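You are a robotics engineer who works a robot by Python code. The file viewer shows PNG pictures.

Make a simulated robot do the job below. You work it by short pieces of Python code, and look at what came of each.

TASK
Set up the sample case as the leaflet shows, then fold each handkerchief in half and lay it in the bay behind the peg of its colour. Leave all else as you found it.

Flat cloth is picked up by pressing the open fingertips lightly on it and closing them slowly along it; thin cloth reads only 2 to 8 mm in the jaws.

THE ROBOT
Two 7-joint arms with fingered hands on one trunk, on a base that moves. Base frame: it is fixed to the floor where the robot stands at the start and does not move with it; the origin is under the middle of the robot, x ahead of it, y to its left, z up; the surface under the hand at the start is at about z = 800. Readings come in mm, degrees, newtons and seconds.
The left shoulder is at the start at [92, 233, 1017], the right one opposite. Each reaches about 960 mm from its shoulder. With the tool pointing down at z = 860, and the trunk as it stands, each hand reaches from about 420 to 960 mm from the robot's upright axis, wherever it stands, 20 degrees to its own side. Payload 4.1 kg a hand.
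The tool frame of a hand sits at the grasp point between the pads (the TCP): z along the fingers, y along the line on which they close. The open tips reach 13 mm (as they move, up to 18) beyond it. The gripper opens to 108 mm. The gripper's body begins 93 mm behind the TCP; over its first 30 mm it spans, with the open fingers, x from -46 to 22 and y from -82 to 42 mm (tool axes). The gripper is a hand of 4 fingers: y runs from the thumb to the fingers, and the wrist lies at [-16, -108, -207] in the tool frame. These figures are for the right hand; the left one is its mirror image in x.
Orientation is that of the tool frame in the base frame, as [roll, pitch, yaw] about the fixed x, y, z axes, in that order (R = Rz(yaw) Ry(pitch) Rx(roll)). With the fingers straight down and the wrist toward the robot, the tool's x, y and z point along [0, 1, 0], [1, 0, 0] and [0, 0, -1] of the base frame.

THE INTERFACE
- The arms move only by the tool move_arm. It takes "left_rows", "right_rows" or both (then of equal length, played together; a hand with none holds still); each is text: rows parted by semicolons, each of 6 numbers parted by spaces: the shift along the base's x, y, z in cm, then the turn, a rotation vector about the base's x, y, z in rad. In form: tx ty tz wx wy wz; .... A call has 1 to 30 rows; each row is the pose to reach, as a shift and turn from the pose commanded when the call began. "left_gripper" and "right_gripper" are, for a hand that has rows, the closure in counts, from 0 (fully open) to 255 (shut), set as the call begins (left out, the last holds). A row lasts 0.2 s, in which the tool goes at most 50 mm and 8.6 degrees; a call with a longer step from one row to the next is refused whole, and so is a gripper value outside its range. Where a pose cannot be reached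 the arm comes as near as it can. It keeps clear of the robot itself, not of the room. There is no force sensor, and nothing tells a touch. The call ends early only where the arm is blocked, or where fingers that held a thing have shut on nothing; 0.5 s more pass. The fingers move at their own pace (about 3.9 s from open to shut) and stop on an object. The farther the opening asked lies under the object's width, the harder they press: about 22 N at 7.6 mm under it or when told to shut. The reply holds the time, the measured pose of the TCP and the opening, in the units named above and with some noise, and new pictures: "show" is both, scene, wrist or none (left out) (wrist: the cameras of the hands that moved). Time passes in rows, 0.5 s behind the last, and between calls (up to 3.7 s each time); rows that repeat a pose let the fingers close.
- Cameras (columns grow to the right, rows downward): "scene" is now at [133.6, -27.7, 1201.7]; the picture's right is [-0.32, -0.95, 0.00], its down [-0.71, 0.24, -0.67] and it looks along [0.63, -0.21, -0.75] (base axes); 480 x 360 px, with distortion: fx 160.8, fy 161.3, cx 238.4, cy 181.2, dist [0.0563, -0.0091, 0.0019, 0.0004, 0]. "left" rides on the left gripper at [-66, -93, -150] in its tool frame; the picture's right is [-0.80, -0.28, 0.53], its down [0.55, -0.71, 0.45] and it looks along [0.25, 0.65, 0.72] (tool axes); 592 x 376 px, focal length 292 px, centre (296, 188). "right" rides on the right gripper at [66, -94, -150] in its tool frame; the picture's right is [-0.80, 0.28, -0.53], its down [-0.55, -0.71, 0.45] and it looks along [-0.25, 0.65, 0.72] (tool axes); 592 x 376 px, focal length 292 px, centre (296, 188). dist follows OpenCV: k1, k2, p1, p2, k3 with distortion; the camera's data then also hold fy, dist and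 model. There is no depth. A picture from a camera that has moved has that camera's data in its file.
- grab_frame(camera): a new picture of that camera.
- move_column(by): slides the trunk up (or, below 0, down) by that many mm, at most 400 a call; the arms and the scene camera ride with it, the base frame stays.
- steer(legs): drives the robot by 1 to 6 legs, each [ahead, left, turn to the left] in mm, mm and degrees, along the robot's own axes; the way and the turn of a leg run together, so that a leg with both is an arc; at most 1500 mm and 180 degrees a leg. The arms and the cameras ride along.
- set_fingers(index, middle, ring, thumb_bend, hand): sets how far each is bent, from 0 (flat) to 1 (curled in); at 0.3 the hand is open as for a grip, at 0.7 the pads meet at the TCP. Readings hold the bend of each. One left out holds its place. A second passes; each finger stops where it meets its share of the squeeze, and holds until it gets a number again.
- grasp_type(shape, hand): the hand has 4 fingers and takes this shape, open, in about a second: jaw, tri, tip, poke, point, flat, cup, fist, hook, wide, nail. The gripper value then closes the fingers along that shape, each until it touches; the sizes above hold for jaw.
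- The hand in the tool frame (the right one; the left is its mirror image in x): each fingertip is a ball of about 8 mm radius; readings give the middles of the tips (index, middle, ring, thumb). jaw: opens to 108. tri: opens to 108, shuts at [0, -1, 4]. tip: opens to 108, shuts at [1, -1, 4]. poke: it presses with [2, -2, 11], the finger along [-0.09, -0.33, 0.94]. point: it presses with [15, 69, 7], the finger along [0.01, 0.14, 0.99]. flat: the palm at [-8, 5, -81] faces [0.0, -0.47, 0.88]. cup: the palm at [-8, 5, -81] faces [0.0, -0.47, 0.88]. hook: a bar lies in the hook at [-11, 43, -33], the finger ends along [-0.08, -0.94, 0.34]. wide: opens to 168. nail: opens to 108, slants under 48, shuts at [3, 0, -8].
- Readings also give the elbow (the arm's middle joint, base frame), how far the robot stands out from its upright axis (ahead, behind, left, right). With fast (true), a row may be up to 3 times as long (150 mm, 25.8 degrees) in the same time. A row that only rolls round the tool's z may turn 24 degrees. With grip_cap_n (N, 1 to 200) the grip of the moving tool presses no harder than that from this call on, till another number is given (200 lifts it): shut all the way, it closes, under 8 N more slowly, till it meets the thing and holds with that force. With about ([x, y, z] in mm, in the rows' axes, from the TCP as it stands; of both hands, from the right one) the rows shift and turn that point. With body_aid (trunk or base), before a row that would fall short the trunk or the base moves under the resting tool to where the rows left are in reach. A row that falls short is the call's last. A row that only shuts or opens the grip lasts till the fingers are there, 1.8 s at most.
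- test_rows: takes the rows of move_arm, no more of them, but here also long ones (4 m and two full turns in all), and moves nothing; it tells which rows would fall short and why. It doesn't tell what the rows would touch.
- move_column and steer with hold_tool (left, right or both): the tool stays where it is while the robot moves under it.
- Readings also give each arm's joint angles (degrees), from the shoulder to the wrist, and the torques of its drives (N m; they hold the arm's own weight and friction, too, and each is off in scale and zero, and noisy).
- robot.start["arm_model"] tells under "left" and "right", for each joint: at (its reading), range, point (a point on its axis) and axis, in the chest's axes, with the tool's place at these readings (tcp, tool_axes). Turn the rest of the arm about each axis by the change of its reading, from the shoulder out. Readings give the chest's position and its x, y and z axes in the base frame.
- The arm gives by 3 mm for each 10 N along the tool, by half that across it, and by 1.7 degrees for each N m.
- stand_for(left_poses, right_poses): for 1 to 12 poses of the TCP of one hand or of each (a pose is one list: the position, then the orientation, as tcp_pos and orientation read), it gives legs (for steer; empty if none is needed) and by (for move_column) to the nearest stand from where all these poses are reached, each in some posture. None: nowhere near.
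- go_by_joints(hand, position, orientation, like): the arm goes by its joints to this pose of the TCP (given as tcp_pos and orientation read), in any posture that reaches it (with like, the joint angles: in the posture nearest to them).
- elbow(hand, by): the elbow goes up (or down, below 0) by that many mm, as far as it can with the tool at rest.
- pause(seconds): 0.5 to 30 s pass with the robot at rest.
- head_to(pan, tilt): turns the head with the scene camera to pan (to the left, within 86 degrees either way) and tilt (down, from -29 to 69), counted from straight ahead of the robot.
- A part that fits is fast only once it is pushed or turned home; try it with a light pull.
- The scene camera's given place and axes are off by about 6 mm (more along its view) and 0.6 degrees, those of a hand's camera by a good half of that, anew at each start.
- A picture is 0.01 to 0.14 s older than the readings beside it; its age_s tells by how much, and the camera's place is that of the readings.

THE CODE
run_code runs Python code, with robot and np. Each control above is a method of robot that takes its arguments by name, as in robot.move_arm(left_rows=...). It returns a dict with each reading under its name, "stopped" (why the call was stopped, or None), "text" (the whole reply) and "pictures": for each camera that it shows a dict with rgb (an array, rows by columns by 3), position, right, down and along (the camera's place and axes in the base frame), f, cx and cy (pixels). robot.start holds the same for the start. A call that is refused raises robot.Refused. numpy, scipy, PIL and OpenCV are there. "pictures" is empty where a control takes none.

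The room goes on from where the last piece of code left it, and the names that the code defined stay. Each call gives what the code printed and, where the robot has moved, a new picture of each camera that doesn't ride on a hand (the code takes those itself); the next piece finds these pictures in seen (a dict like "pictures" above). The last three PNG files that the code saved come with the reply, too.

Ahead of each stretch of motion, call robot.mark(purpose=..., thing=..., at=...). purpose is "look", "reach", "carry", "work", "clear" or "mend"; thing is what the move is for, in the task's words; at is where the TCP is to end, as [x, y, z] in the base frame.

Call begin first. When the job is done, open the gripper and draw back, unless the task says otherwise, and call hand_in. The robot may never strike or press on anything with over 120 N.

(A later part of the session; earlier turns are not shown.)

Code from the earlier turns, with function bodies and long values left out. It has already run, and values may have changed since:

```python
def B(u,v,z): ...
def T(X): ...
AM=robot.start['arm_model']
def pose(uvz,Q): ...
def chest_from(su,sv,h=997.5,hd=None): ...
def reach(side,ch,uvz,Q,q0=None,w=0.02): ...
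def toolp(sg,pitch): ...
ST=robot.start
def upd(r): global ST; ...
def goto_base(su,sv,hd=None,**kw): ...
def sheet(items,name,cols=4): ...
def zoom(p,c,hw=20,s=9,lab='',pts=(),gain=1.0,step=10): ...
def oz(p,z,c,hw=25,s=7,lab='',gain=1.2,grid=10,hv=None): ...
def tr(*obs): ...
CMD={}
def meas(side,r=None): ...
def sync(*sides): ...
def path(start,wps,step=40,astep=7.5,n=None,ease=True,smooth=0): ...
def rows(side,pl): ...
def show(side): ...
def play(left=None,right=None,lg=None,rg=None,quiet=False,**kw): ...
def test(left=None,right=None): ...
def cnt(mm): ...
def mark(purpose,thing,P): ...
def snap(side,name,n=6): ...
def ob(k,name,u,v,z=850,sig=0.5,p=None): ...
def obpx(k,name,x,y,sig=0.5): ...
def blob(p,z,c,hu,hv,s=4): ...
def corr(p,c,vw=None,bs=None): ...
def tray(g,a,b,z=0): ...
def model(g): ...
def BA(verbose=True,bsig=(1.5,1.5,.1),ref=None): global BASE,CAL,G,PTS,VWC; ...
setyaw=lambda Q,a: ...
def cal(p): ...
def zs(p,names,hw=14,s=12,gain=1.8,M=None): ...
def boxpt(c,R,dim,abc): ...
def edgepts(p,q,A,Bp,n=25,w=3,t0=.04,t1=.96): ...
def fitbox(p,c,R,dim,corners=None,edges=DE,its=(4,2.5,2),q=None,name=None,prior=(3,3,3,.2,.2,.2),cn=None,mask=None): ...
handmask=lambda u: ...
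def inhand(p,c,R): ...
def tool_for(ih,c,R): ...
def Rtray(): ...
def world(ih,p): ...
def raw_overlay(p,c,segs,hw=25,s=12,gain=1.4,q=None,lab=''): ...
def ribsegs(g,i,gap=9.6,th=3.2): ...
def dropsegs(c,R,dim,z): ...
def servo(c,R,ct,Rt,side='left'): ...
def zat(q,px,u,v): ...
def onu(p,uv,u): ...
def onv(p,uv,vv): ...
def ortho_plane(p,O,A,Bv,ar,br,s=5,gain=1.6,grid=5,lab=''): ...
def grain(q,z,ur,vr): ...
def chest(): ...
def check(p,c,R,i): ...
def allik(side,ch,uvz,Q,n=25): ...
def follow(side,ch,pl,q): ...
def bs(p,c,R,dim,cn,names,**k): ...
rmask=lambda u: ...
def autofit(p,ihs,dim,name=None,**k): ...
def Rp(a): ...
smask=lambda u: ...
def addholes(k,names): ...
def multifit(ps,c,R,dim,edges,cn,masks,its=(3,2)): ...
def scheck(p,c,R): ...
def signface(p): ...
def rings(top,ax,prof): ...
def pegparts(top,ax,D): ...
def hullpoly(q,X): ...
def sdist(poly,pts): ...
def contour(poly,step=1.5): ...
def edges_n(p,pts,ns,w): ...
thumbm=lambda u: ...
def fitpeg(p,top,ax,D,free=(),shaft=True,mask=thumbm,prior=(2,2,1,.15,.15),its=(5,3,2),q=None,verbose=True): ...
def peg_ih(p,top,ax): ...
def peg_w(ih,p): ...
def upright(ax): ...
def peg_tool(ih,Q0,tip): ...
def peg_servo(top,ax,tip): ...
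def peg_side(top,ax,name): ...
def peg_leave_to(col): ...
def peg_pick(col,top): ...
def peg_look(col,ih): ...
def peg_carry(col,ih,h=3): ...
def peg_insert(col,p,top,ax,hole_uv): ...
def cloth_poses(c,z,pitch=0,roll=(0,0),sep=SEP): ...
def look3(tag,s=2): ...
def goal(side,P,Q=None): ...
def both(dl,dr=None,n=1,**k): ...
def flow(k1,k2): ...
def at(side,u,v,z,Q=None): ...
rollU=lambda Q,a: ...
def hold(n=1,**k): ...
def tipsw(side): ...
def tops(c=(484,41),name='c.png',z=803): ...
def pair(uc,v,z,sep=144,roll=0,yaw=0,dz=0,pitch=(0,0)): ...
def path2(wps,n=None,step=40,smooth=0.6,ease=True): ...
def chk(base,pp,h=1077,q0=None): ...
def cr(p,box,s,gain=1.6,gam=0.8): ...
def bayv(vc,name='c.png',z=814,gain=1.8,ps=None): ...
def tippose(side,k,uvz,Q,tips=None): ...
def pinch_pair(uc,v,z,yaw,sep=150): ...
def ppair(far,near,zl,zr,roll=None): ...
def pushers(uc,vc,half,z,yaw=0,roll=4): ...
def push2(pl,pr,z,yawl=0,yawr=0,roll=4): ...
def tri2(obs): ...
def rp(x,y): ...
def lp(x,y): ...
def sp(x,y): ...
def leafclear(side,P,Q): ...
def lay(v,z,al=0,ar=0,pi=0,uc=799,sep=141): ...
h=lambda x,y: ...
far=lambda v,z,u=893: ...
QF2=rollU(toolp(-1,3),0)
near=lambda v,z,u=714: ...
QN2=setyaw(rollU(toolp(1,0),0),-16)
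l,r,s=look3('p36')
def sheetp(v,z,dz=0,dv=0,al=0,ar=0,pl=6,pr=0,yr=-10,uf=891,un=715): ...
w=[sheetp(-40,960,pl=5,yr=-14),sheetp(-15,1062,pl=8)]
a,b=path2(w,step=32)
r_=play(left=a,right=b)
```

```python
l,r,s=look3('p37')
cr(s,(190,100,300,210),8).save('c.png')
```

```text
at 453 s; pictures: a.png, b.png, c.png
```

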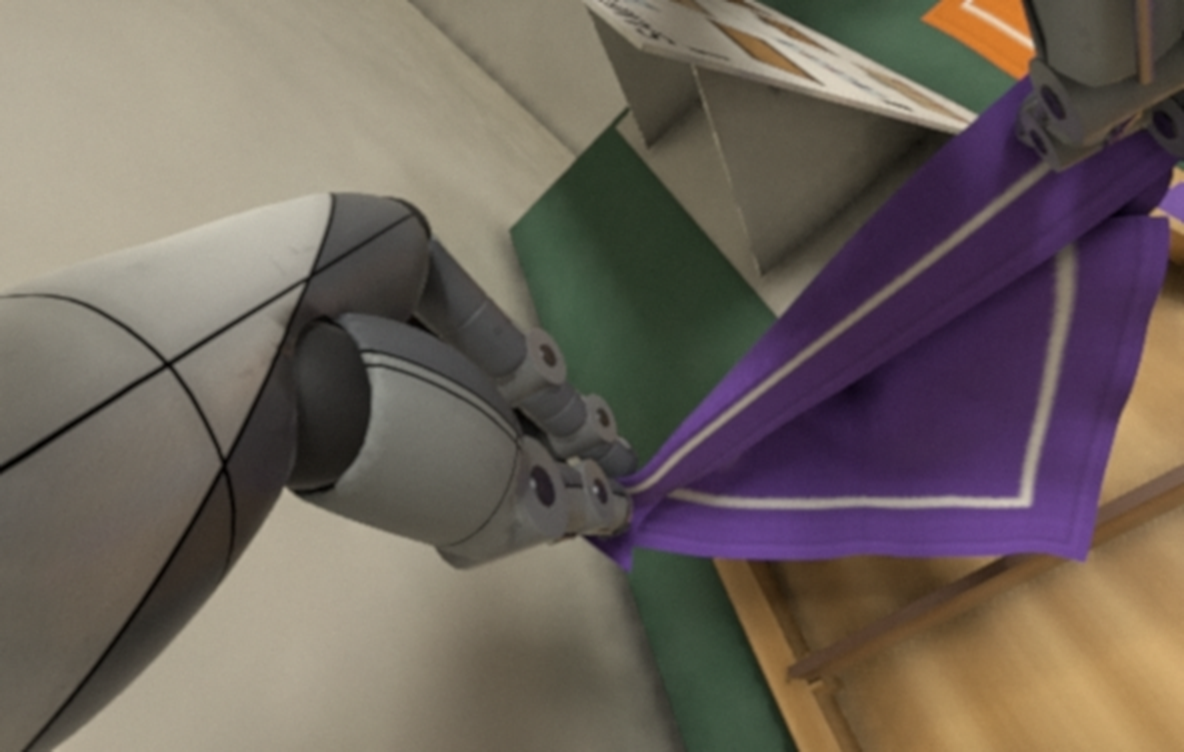

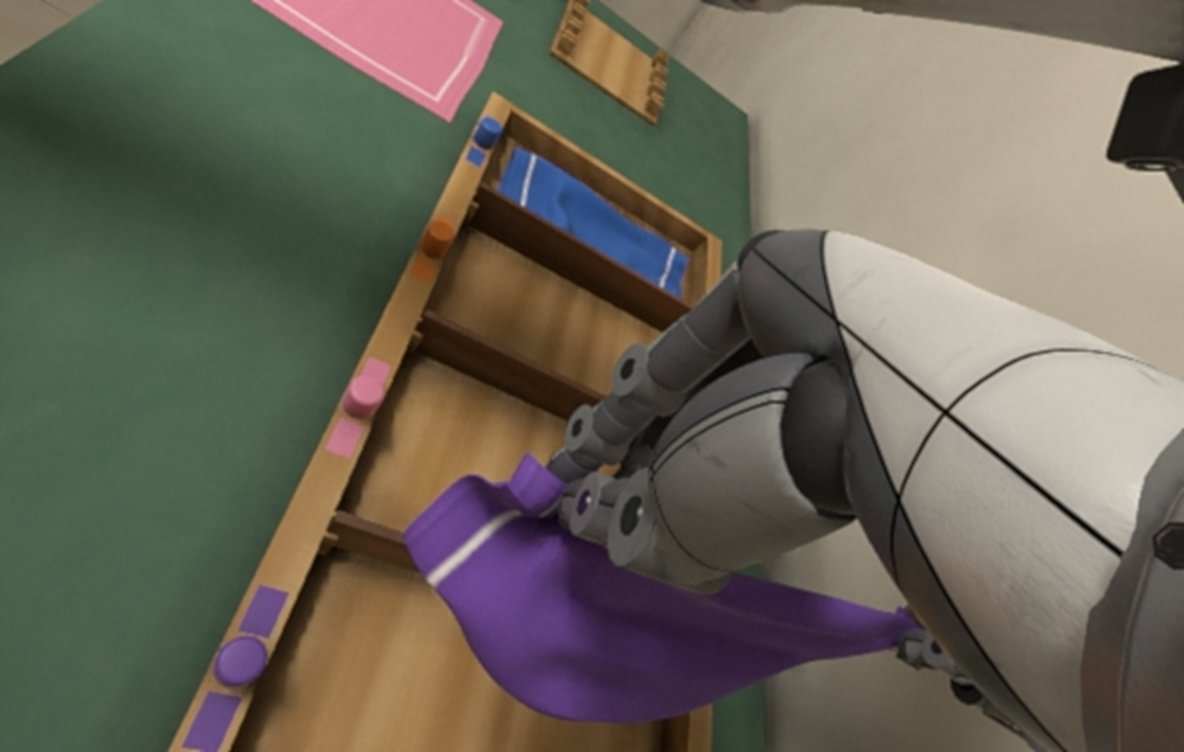

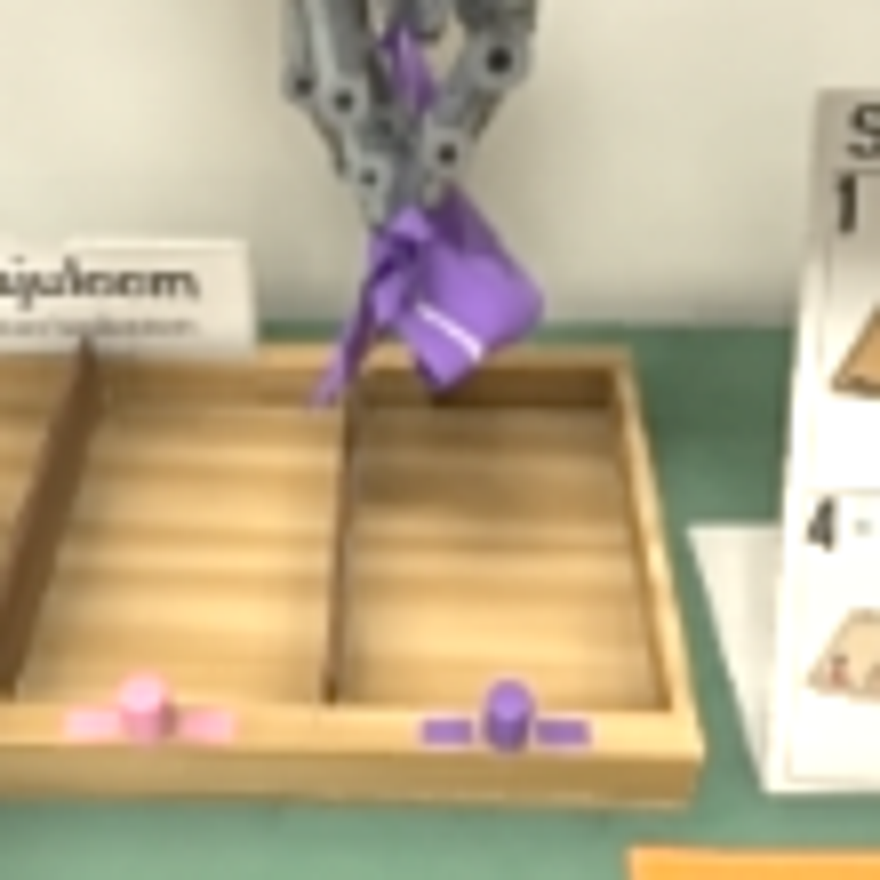

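```python
R_=cal(r);L_=cal(l);S_=cal(s)
sp=lambda x,y:(190+x/8-.5,100+y/8-.5)
X,e=tri2([(L_,h(1085,560)),(S_,sp(313,405))]); print('lower far corner',X,e,np.linalg.norm(X-T(CMD['left'][0])))
print('near loop low',tri2([(R_,h(407,540)),(S_,sp(440,392))]))
print('white',tri2([(R_,h(430,582)),(S_,sp(478,358))]))
for v in (-30,-15,0,15): print(v,onv(L_,h(1167,220),v).round(0))
cr(r,(190,200,400,370),5).save('b.png'); cr(l,(440,20,592,200),5).save('a.png')
print(tipsw('right').round(1))
```

```text
lower far corner [794.   35.8 913.5] [array([-4.2, -3.4]), array([-0.8,  0.2])] 184.50444439091433
near loop low (array([ 674.1,  -27.3, 1004.3]), [array([ 0.1, -0.1]), array([0., 0.])])
white (array([ 684.5,  -41.3, 1012.6]), [array([-0.1,  0.2]), array([-0., -0.])])
-30 [706. -30. 963.]
-15 [720. -15. 995.]
0 [ 733.    0. 1027.]
15 [ 747.   15. 1060.]
[[ 706.5   -6.9 1057.1]
 [ 727.7  -11.  1058.2]
 [ 741.8  -19.3 1060.9]
 [ 712.6  -17.3 1060.8]]
at 453 s; pictures: b.png, a.png
```

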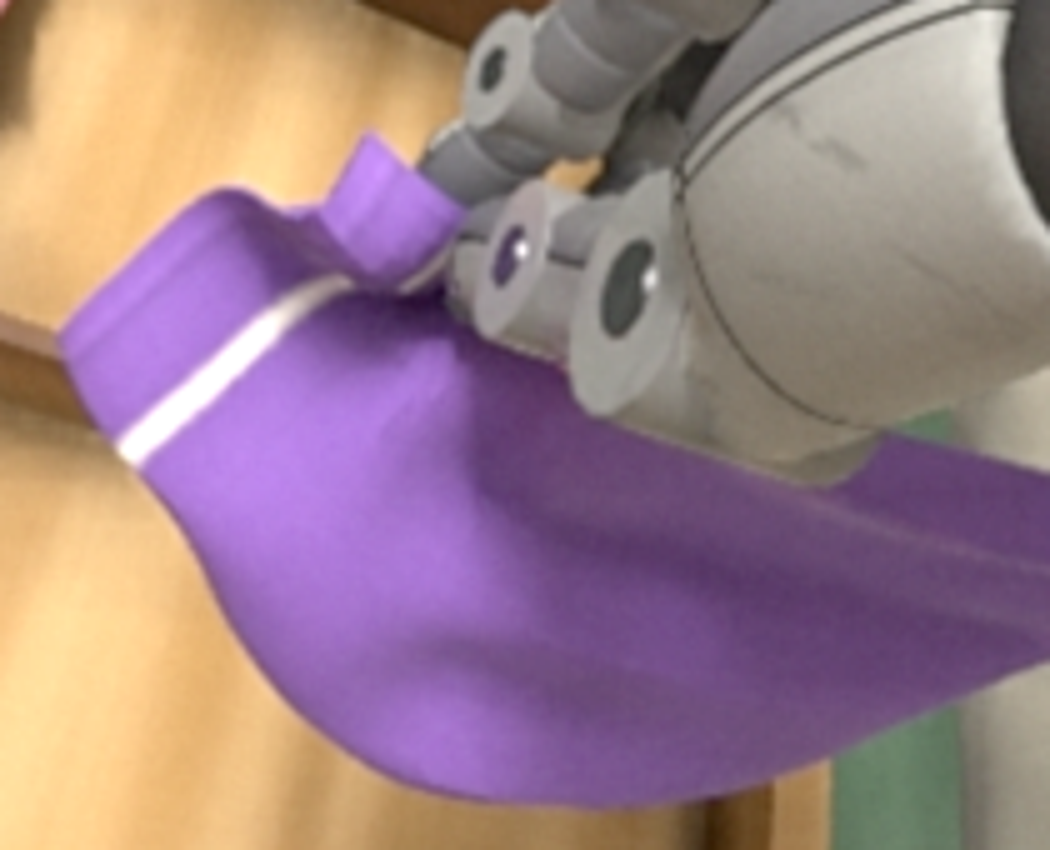

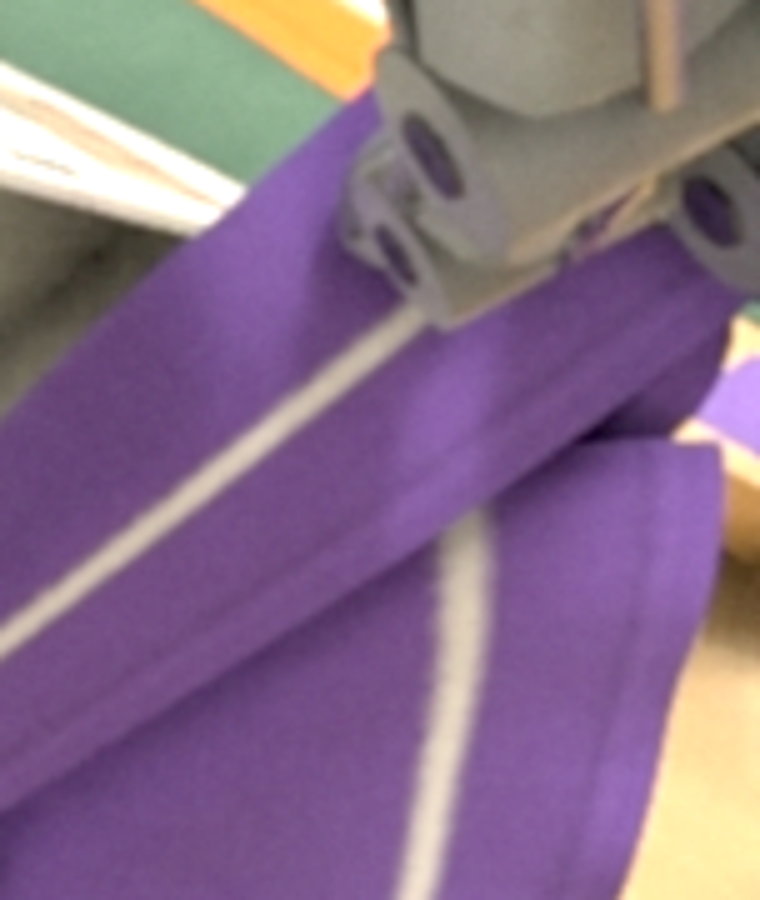

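```python
def rotp(th,c=(770,0,1070),sep=174,pl=None,pr=None,yr=0):
    t=np.radians(th); d=np.array([np.cos(t),0,np.sin(t)])*sep/2; c=np.array(c,float)
    return (B(*(c+d)),toolp(-1,th*0.75+3 if pl is None else pl)),(B(*(c-d)),setyaw(toolp(1,th if pr is None else pr),yr))
q0={sd:np.array(ST[sd+'_joint angles']) for sd in ('left','right')}
for th,c,yr in ((20,(800,-10,1065),-6),(40,(795,-5,1068),-3),(60,(790,0,1070),0),(76,(785,0,1072),0)):
    res=chk((120.6,-20.6),rotp(th,c,yr=yr),q0=q0); q0={'left':res[0][0],'right':res[1][0]}
    print(th,[(np.round(q).astype(int).tolist(),round(float(e),1)) for q,e in res],leafclear('right',*rotp(th,c)[1]))
print(AM['left']['range'],AM['right']['range'])
w=[rotp(th,c,yr=yr) for th,c,yr in ((20,(800,-10,1065),-6),(40,(795,-5,1068),-3),(60,(790,0,1070),0),(76,(785,0,1072),0))]
a,b=path2(w,step=30); print(len(a)); test(a,b)
```

```text
20 [([86, 29, -34, 72, 85, -86, -39], 0.0), ([80, 45, -50, 119, 79, -72, 0], 0.0)] [174, 188, 133, 148, 135, 184, 133, 205]
40 [([81, 34, -33, 91, 75, -81, -34], 0.0), ([74, 44, -55, 128, 53, -69, -1], 0.0)] [178, 178, 137, 153, 134, 189, 132, 210]
60 [([76, 37, -33, 107, 63, -78, -31], 0.0), ([65, 42, -61, 130, 24, -64, -7], 0.0)] [175, 147, 133, 148, 128, 188, 130, 212]
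76 [([72, 38, -33, 118, 50, -75, -29], 0.0), ([57, 39, -64, 126, 0, -58, -10], 0.0)] [155, 112, 121, 131, 120, 181, 128, 209]
[[-66.0, 170.0], [-23.0, 147.0], [-147.0, 147.0], [2.0, 144.0], [-164.0, 164.0], [-115.0, 115.0], [-172.0, 172.0]] [[-66.0, 170.0], [-23.0, 147.0], [-147.0, 147.0], [2.0, 144.0], [-164.0, 164.0], [-115.0, 115.0], [-172.0, 172.0]]
12
every row is in reach
left fingertips at the last pose, as now bent (base frame): [[750.0, -294.0, 1146.0], [759.0, -294.0, 1163.0], [764.0, -294.0, 1180.0], [757.0, -283.0, 1154.0]]
right fingertips at the last pose, as now bent (base frame): [[717.0, -269.0, 977.0], [721.0, -271.0, 997.0], [720.0, -277.0, 1014.0], [712.0, -277.0, 985.0]]
at 453 s; pictures: scene
```

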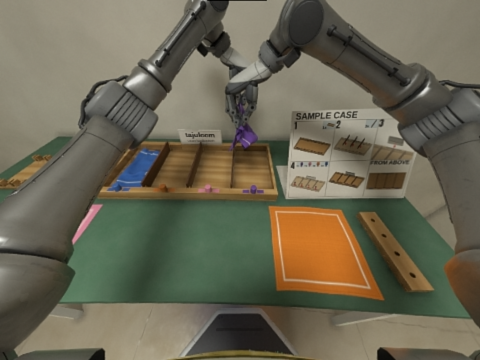

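```python
mark('mend','purple handkerchief',w[-1][1][0])
r_=play(left=a,right=b); print(r_['stopped'])
l,r,s=look3('p38')
cr(s,(180,60,310,210),6).save('c.png')
```

```text
left uvz [ 805.4    0.2 1156.7] err [-0.6  0.2  0.3] rot [ 0.  -0.  -0.1] open 0.0 q [75.1, 39.9, -37.2, 118.2, 51.6, -72.3, -26.7]
right uvz [764.2  -0.6 987.3] err [ 0.2 -0.6 -0.3] rot [ 0.2 -0.1 -0.1] open 0.0 q [59.0, 42.8, -65.1, 128.3, -0.5, -58.8, -6.9]
["left joints allow a turn about the tool's z of: [230.0, -90.0]", "right joints allow a turn about the tool's z of: [80.0, -200.0]"]
None
at 458 s; pictures: scene, a.png, b.png, c.png
```

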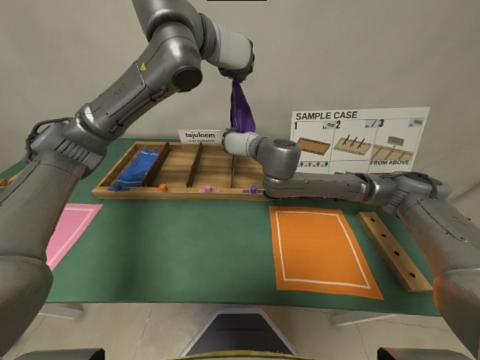

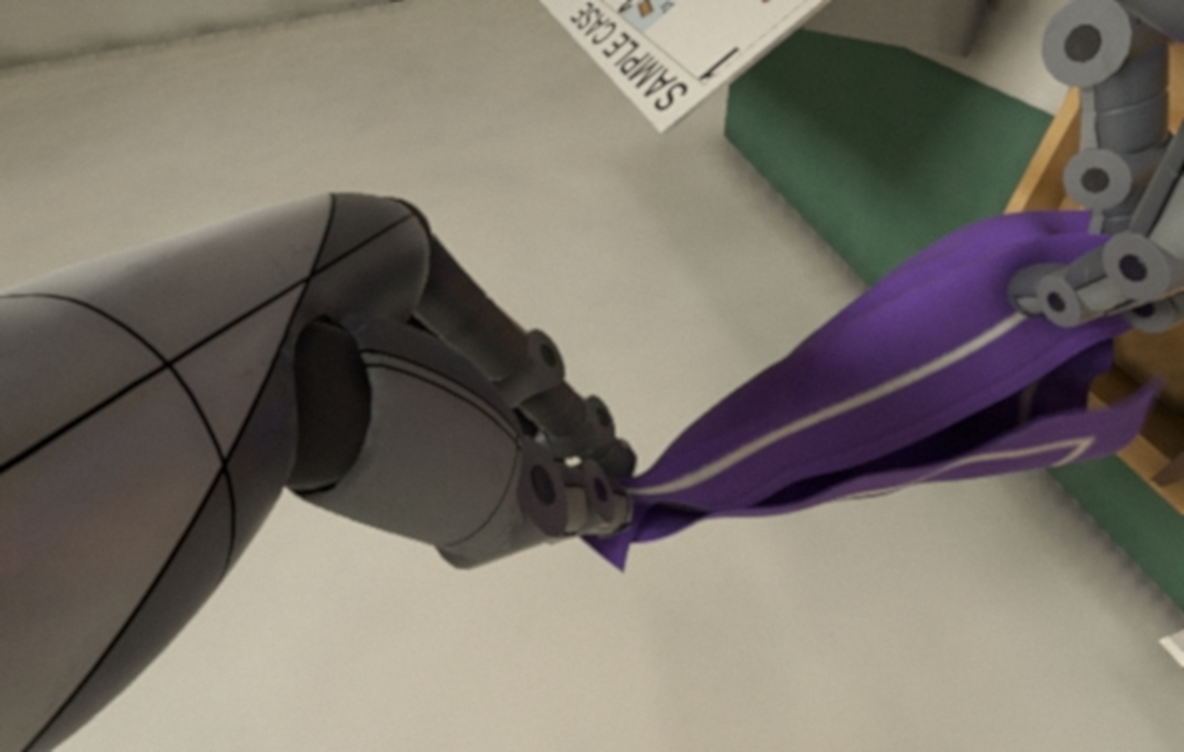

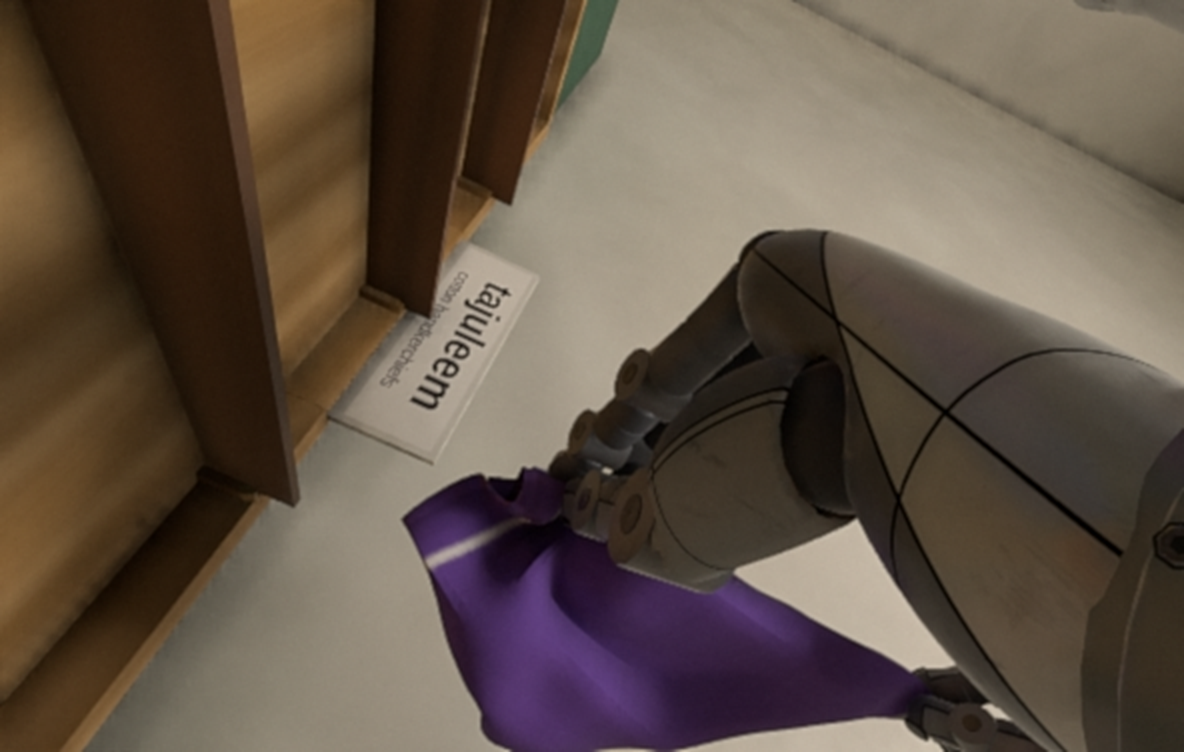

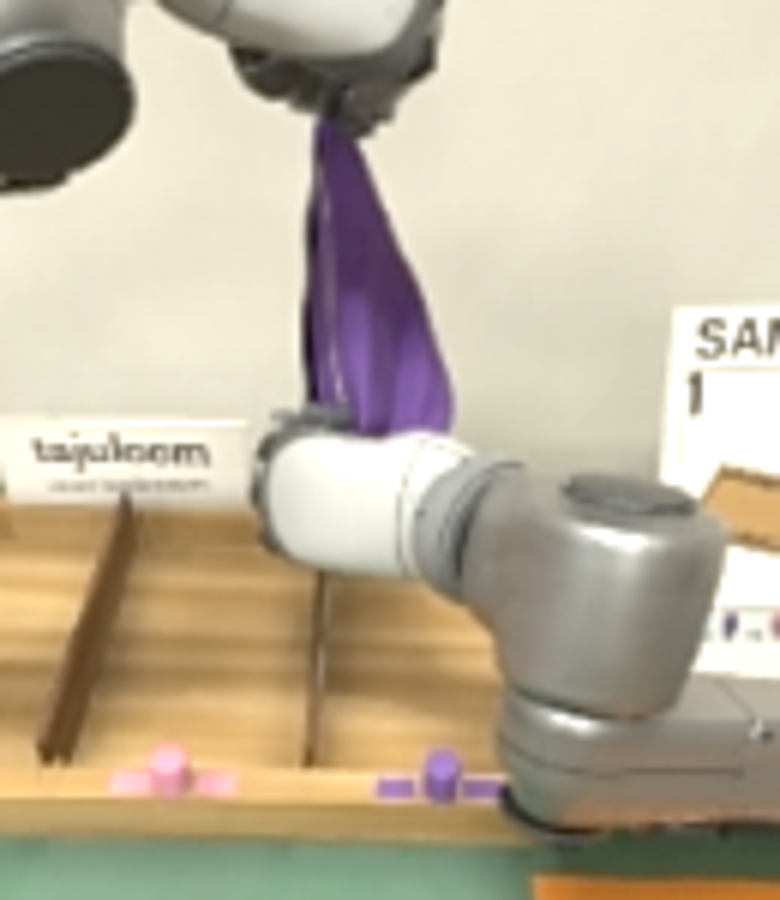

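```python
r_=play(right=[CMD['right']]*2,rg=cnt(50)); print(r_['stopped'])
```

```text
right uvz [764.3  -0.6 987.3] err [ 0.3 -0.6 -0.3] rot [ 0.1 -0.1 -0.1] open 49.3 q [59.0, 42.8, -65.1, 128.3, -0.4, -58.8, -6.9]
["right joints allow a turn about the tool's z of: [80.0, -200.0]"]
None
at 463 s; pictures: scene
```

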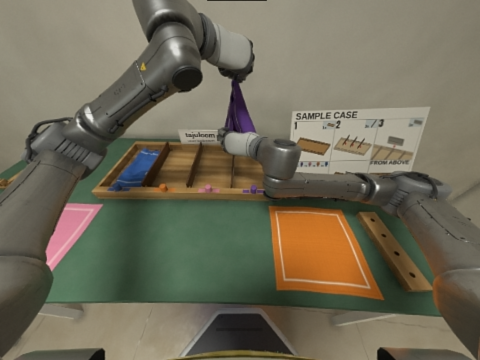

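```python
l,r,s=look3('p39')
cr(s,(180,60,310,210),6).save('c.png'); print(tipsw('right').round(1))
```

```text
[[ 767.    32.8  977.5]
 [ 770.    31.3  996.4]
 [ 771.5   32.9 1013.7]
 [ 767.8  -33.6  989.6]]
at 465 s; pictures: a.png, b.png, c.png
```

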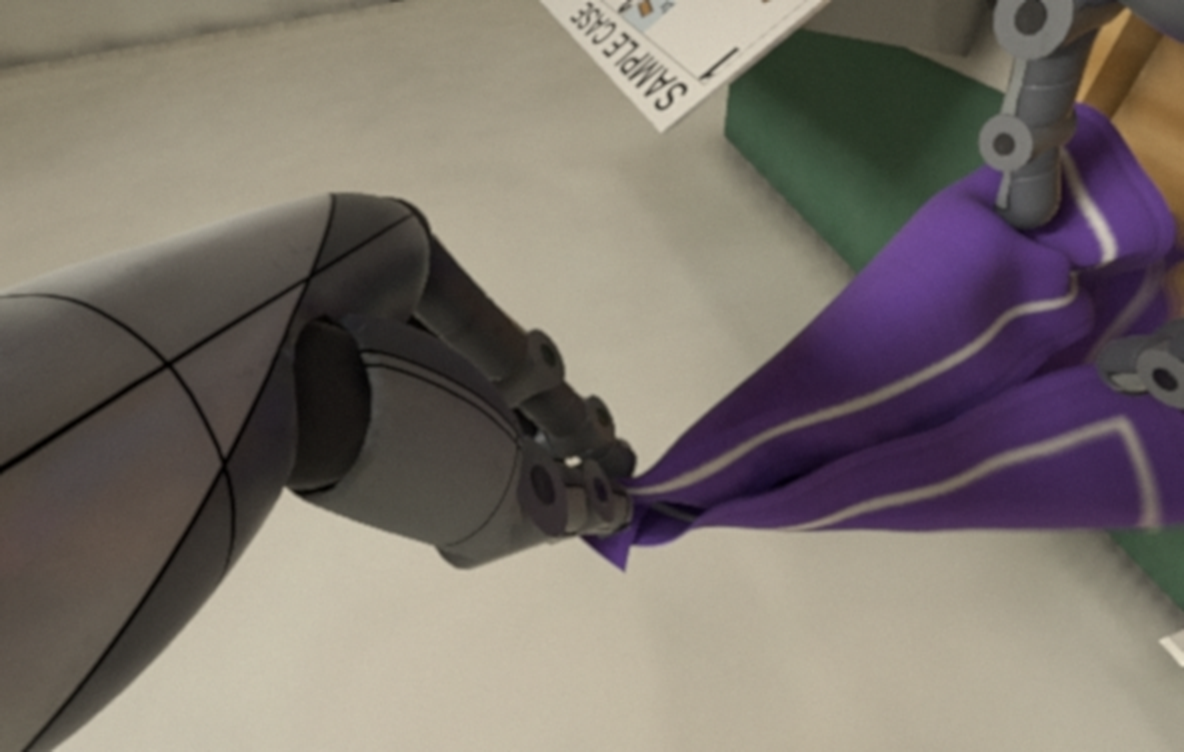

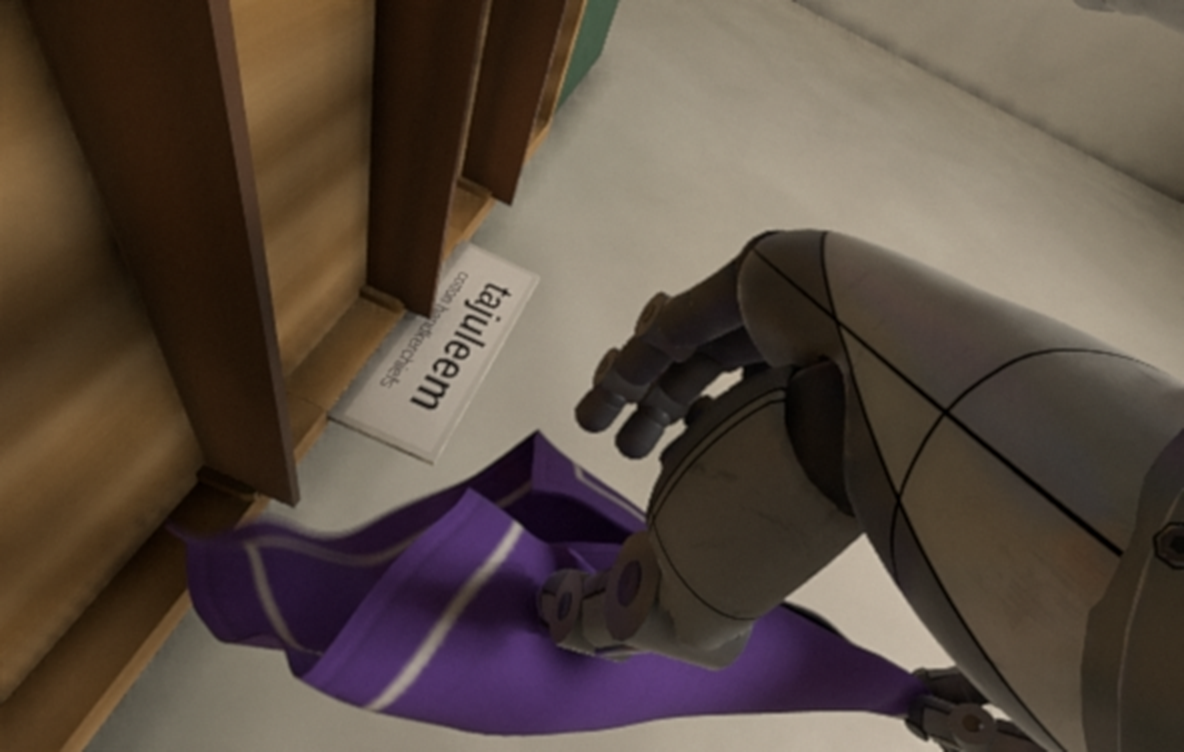

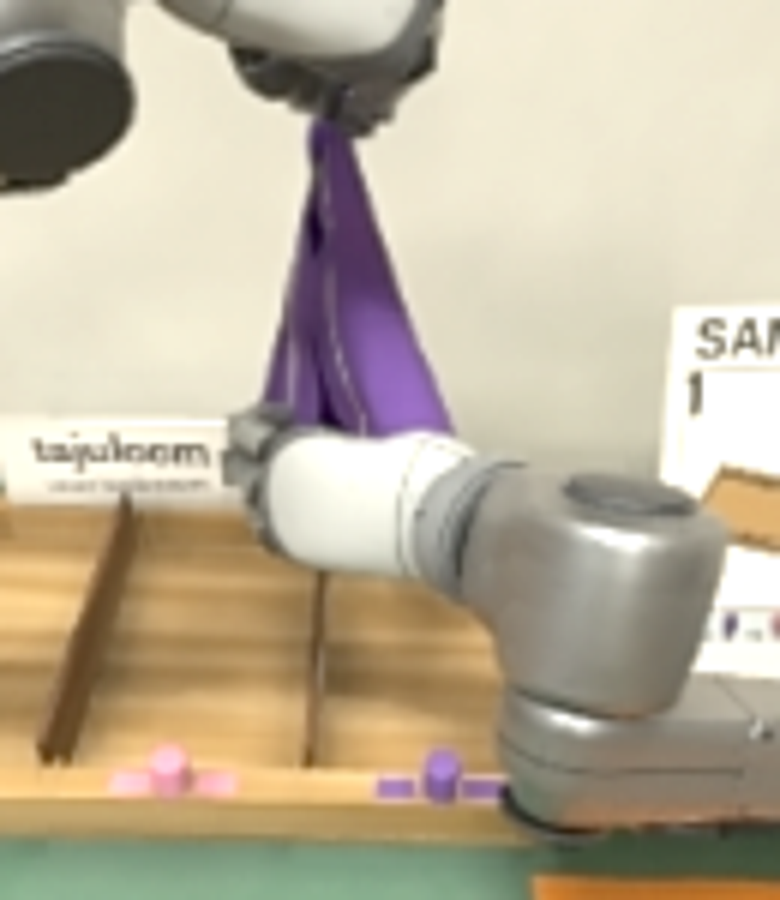

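```python
l,r,s=look3('p40')
cr(l,(440,20,592,280),4).save('a.png'); cr(r,(70,180,400,376),4).save('b.png')
```

```text
at 470 s; pictures: a.png, b.png
```

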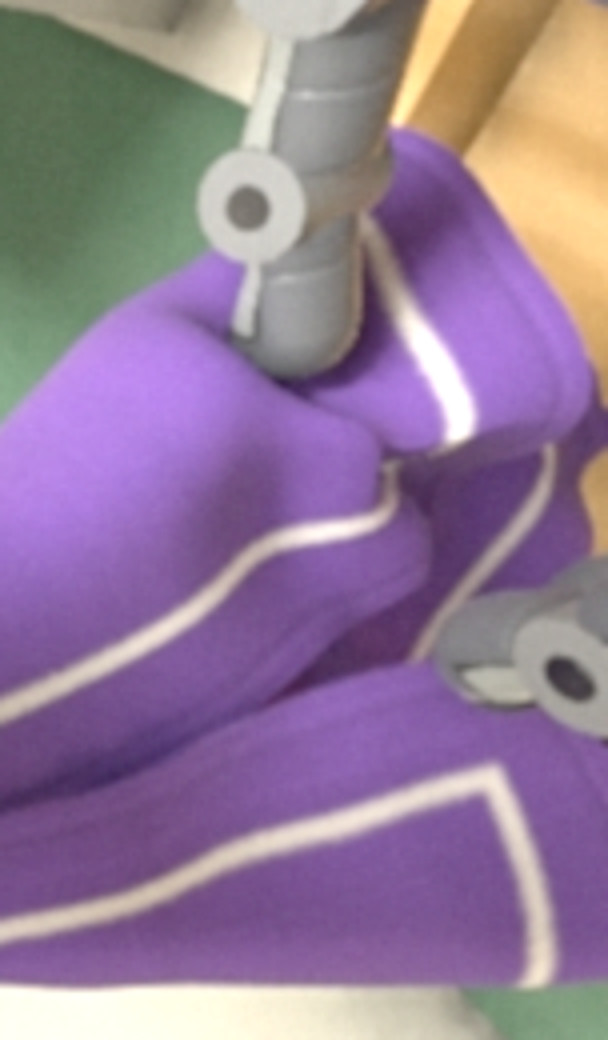

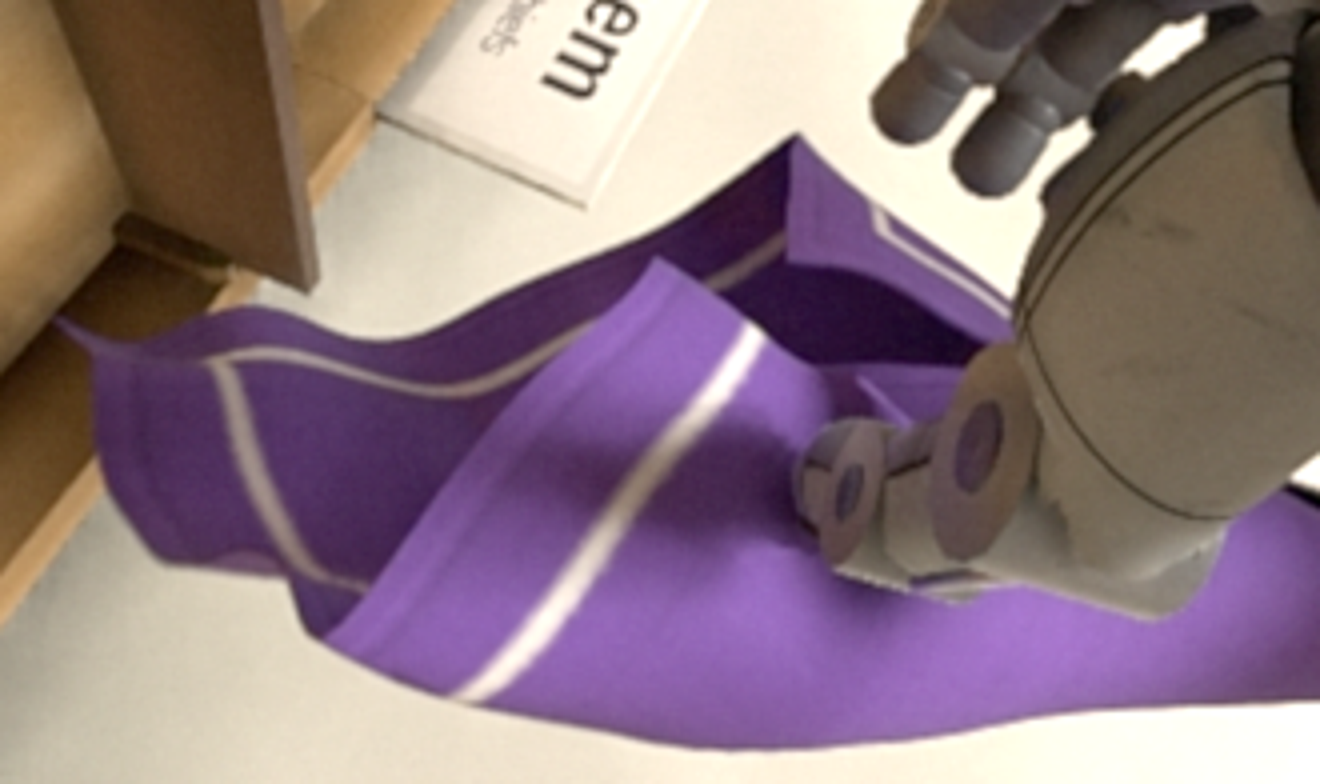

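```python
P,Q=CMD['right']
r_=play(right=path(CMD['right'],[(P+B(-42,-5,-8),Q)],n=3))
l,r,s=look3('p41')
l,r,s=look3('p41')
cr(l,(400,20,592,280),4).save('a.png'); cr(r,(70,180,400,376),4).save('b.png'); cr(s,(180,60,310,210),6).save('c.png')
```

```text
right uvz [721.7  -6.1 979.6] err [-0.2 -1.1  0. ] rot [ 0.1 -0.1 -0.1] open 49.3 q [56.4, 42.7, -66.5, 135.1, -4.0, -64.6, -6.7]
["right joints allow a turn about the tool's z of: [100.0, -200.0]"]
at 478 s; pictures: scene, a.png, b.png, c.png
```

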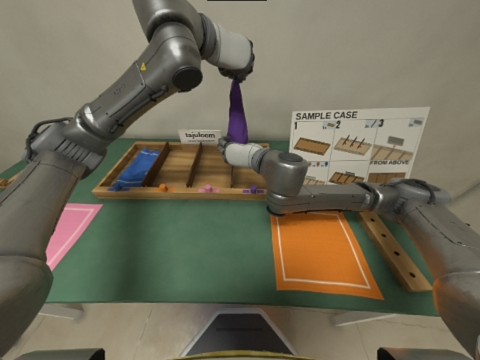

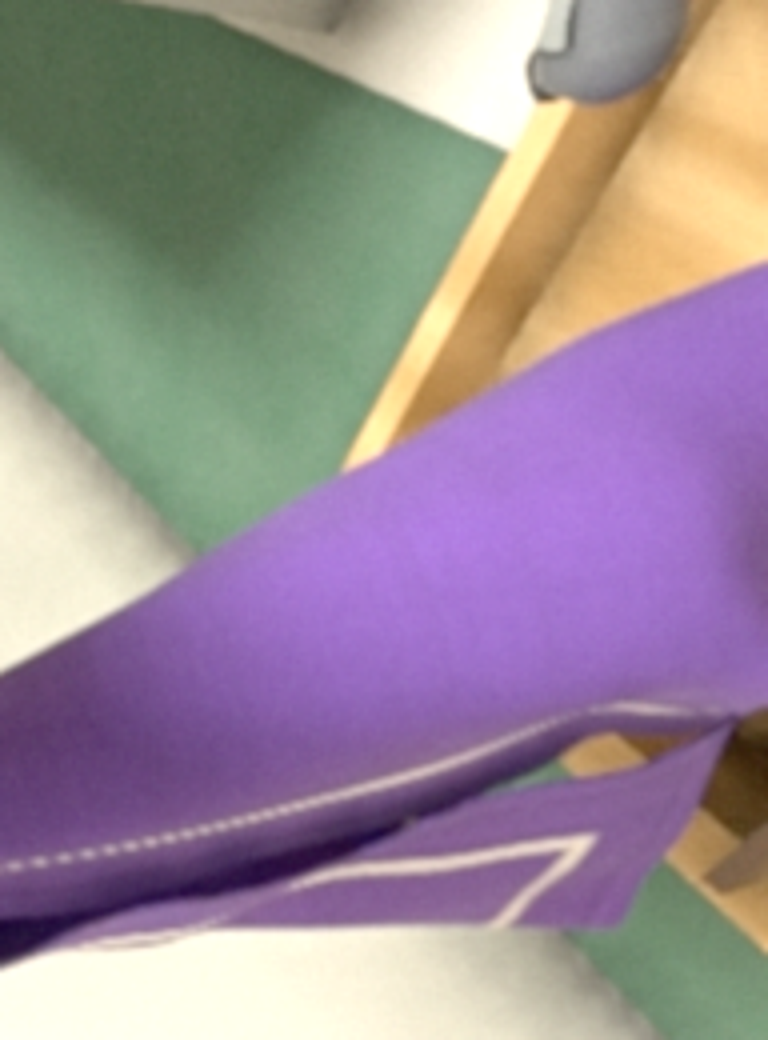

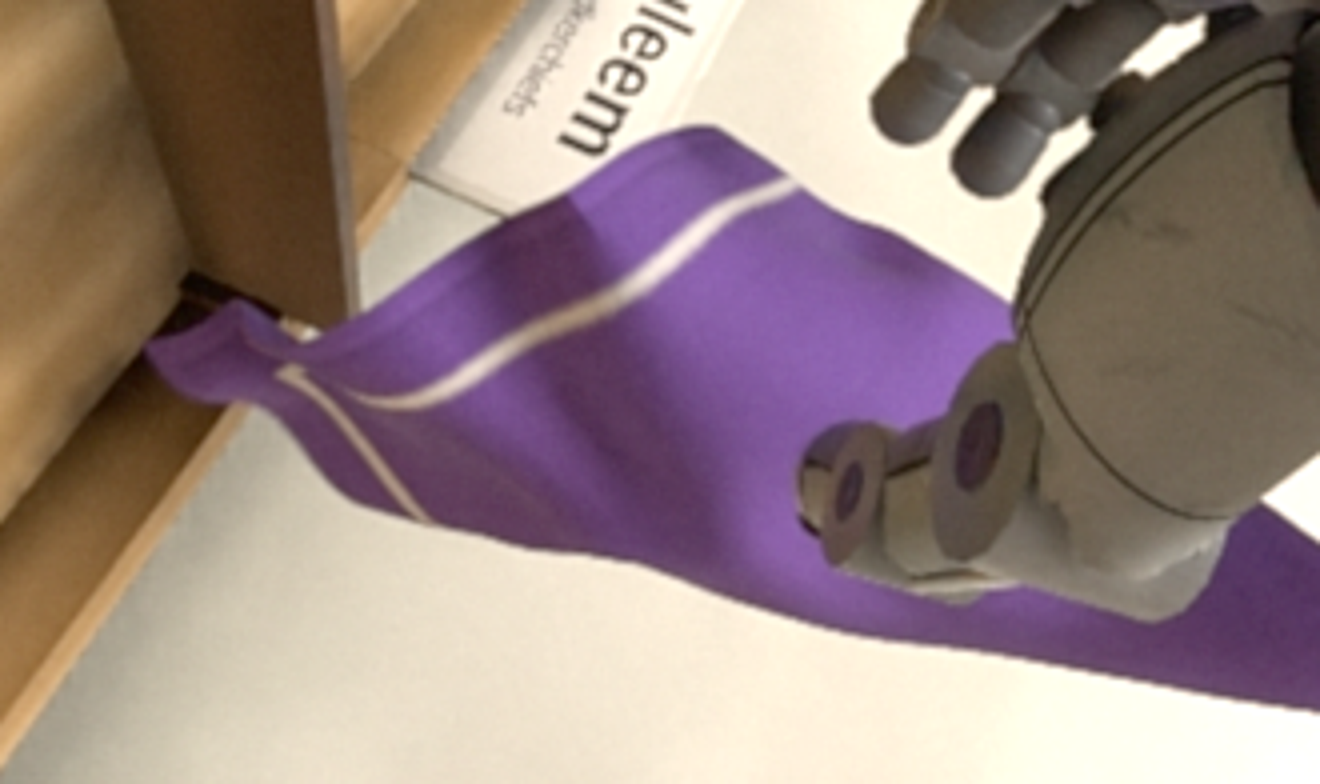

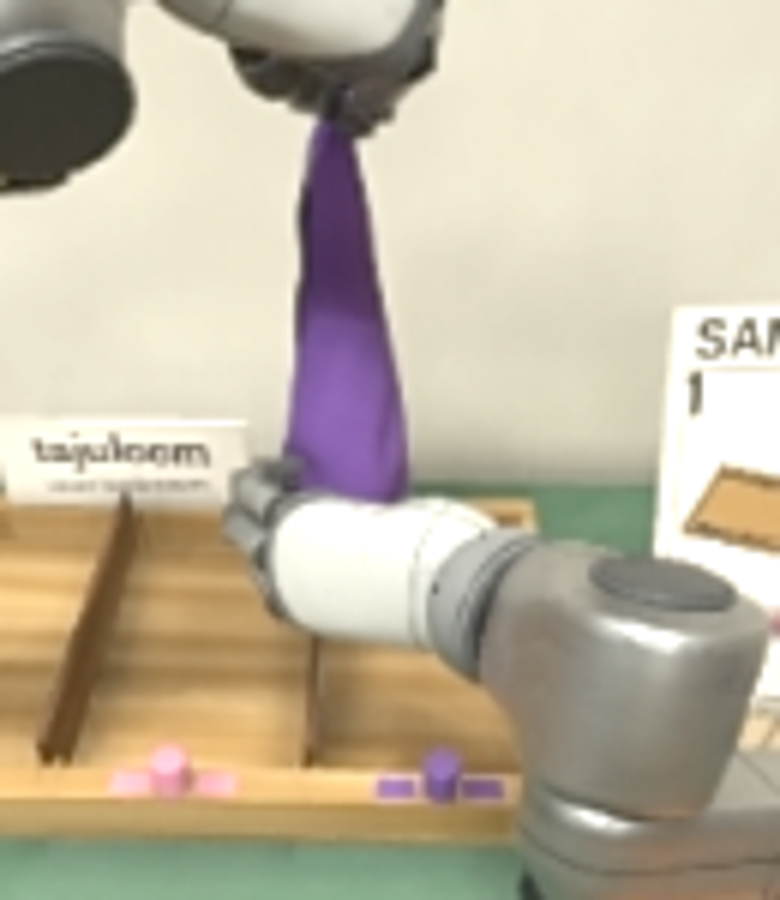

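```python
q0={sd:np.array(ST[sd+'_joint angles']) for sd in ('left','right')}
for pl,ya in ((40,20),(20,45),(10,70),(10,90),(10,110)):
    Q=setyaw(toolp(-1,pl),ya)
    q,e=reach('left',chest_from(120.6,-20.6,1077),(815,0,1150),Q,q0['left']); q0['left']=q
    print(pl,ya,np.round(q),round(float(e),1),'wrist',T(B(815,0,1150)+Q@np.array([16,-108,-207])).round(0),'cam',T(B(815,0,1150)+Q@np.array([-66,-93,-150])).round(0))
pl_=path(CMD['left'],[(B(812,0,1153),setyaw(toolp(-1,35),22)),(B(815,0,1150),setyaw(toolp(-1,12),60))],astep=6)
print(len(pl_)); print(robot.test_rows(left_rows=rows('left',pl_))['text'][:400])
```

```text
40 20 [ 82.  36. -39. 107.  56. -89.  -7.] 0.0 wrist [ 665.   60. 1319.] cam [ 645.   37. 1222.]
20 45 [  87.   30.  -37.   96.   58. -101.   17.] 0.0 wrist [ 699.   37. 1350.] cam [ 669.  -14. 1268.]
10 70 [  89.   27.  -37.   91.   53. -110.   41.] 0.0 wrist [ 707.   18. 1357.] cam [ 696.  -54. 1286.]
10 90 [  95.   28.  -47.   88.   55. -114.   61.] 0.0 wrist [ 707.  -20. 1357.] cam [ 722.  -91. 1286.]
10 110 [ 105.   30.  -64.   82.   68. -114.   82.] 0.0 wrist [ 720.  -56. 1357.] cam [ 759. -117. 1286.]
15
every row is in reach
left fingertips at the last pose, as now bent (base frame): [[757.0, -301.0, 1143.0], [770.0, -287.0, 1148.0], [781.0, -276.0, 1156.0], [756.0, -287.0, 1146.0]]
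at 482 s; pictures: scene
```

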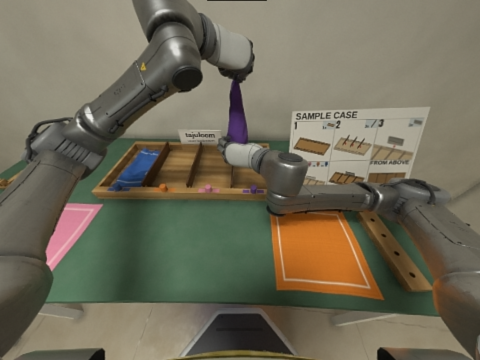

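```python
mark('mend','purple handkerchief',pl_[-1][0])
r_=play(left=pl_); print(r_['stopped'])
l,r,s=look3('p42')
l,r,s=look3('p42')
cr(r,(70,150,400,376),4).save('b.png'); cr(s,(180,60,310,210),6).save('c.png')
```

```text
left uvz [ 814.2   -0.4 1150.3] err [-0.8 -0.4  0.3] rot [0.2 0.1 0. ] open 0.0 q [91.6, 30.1, -41.1, 92.2, 60.9, -102.6, 34.1]
["left joints allow a turn about the tool's z of: [90.0, -110.0]"]
None
at 489 s; pictures: scene, a.png, b.png, c.png
```

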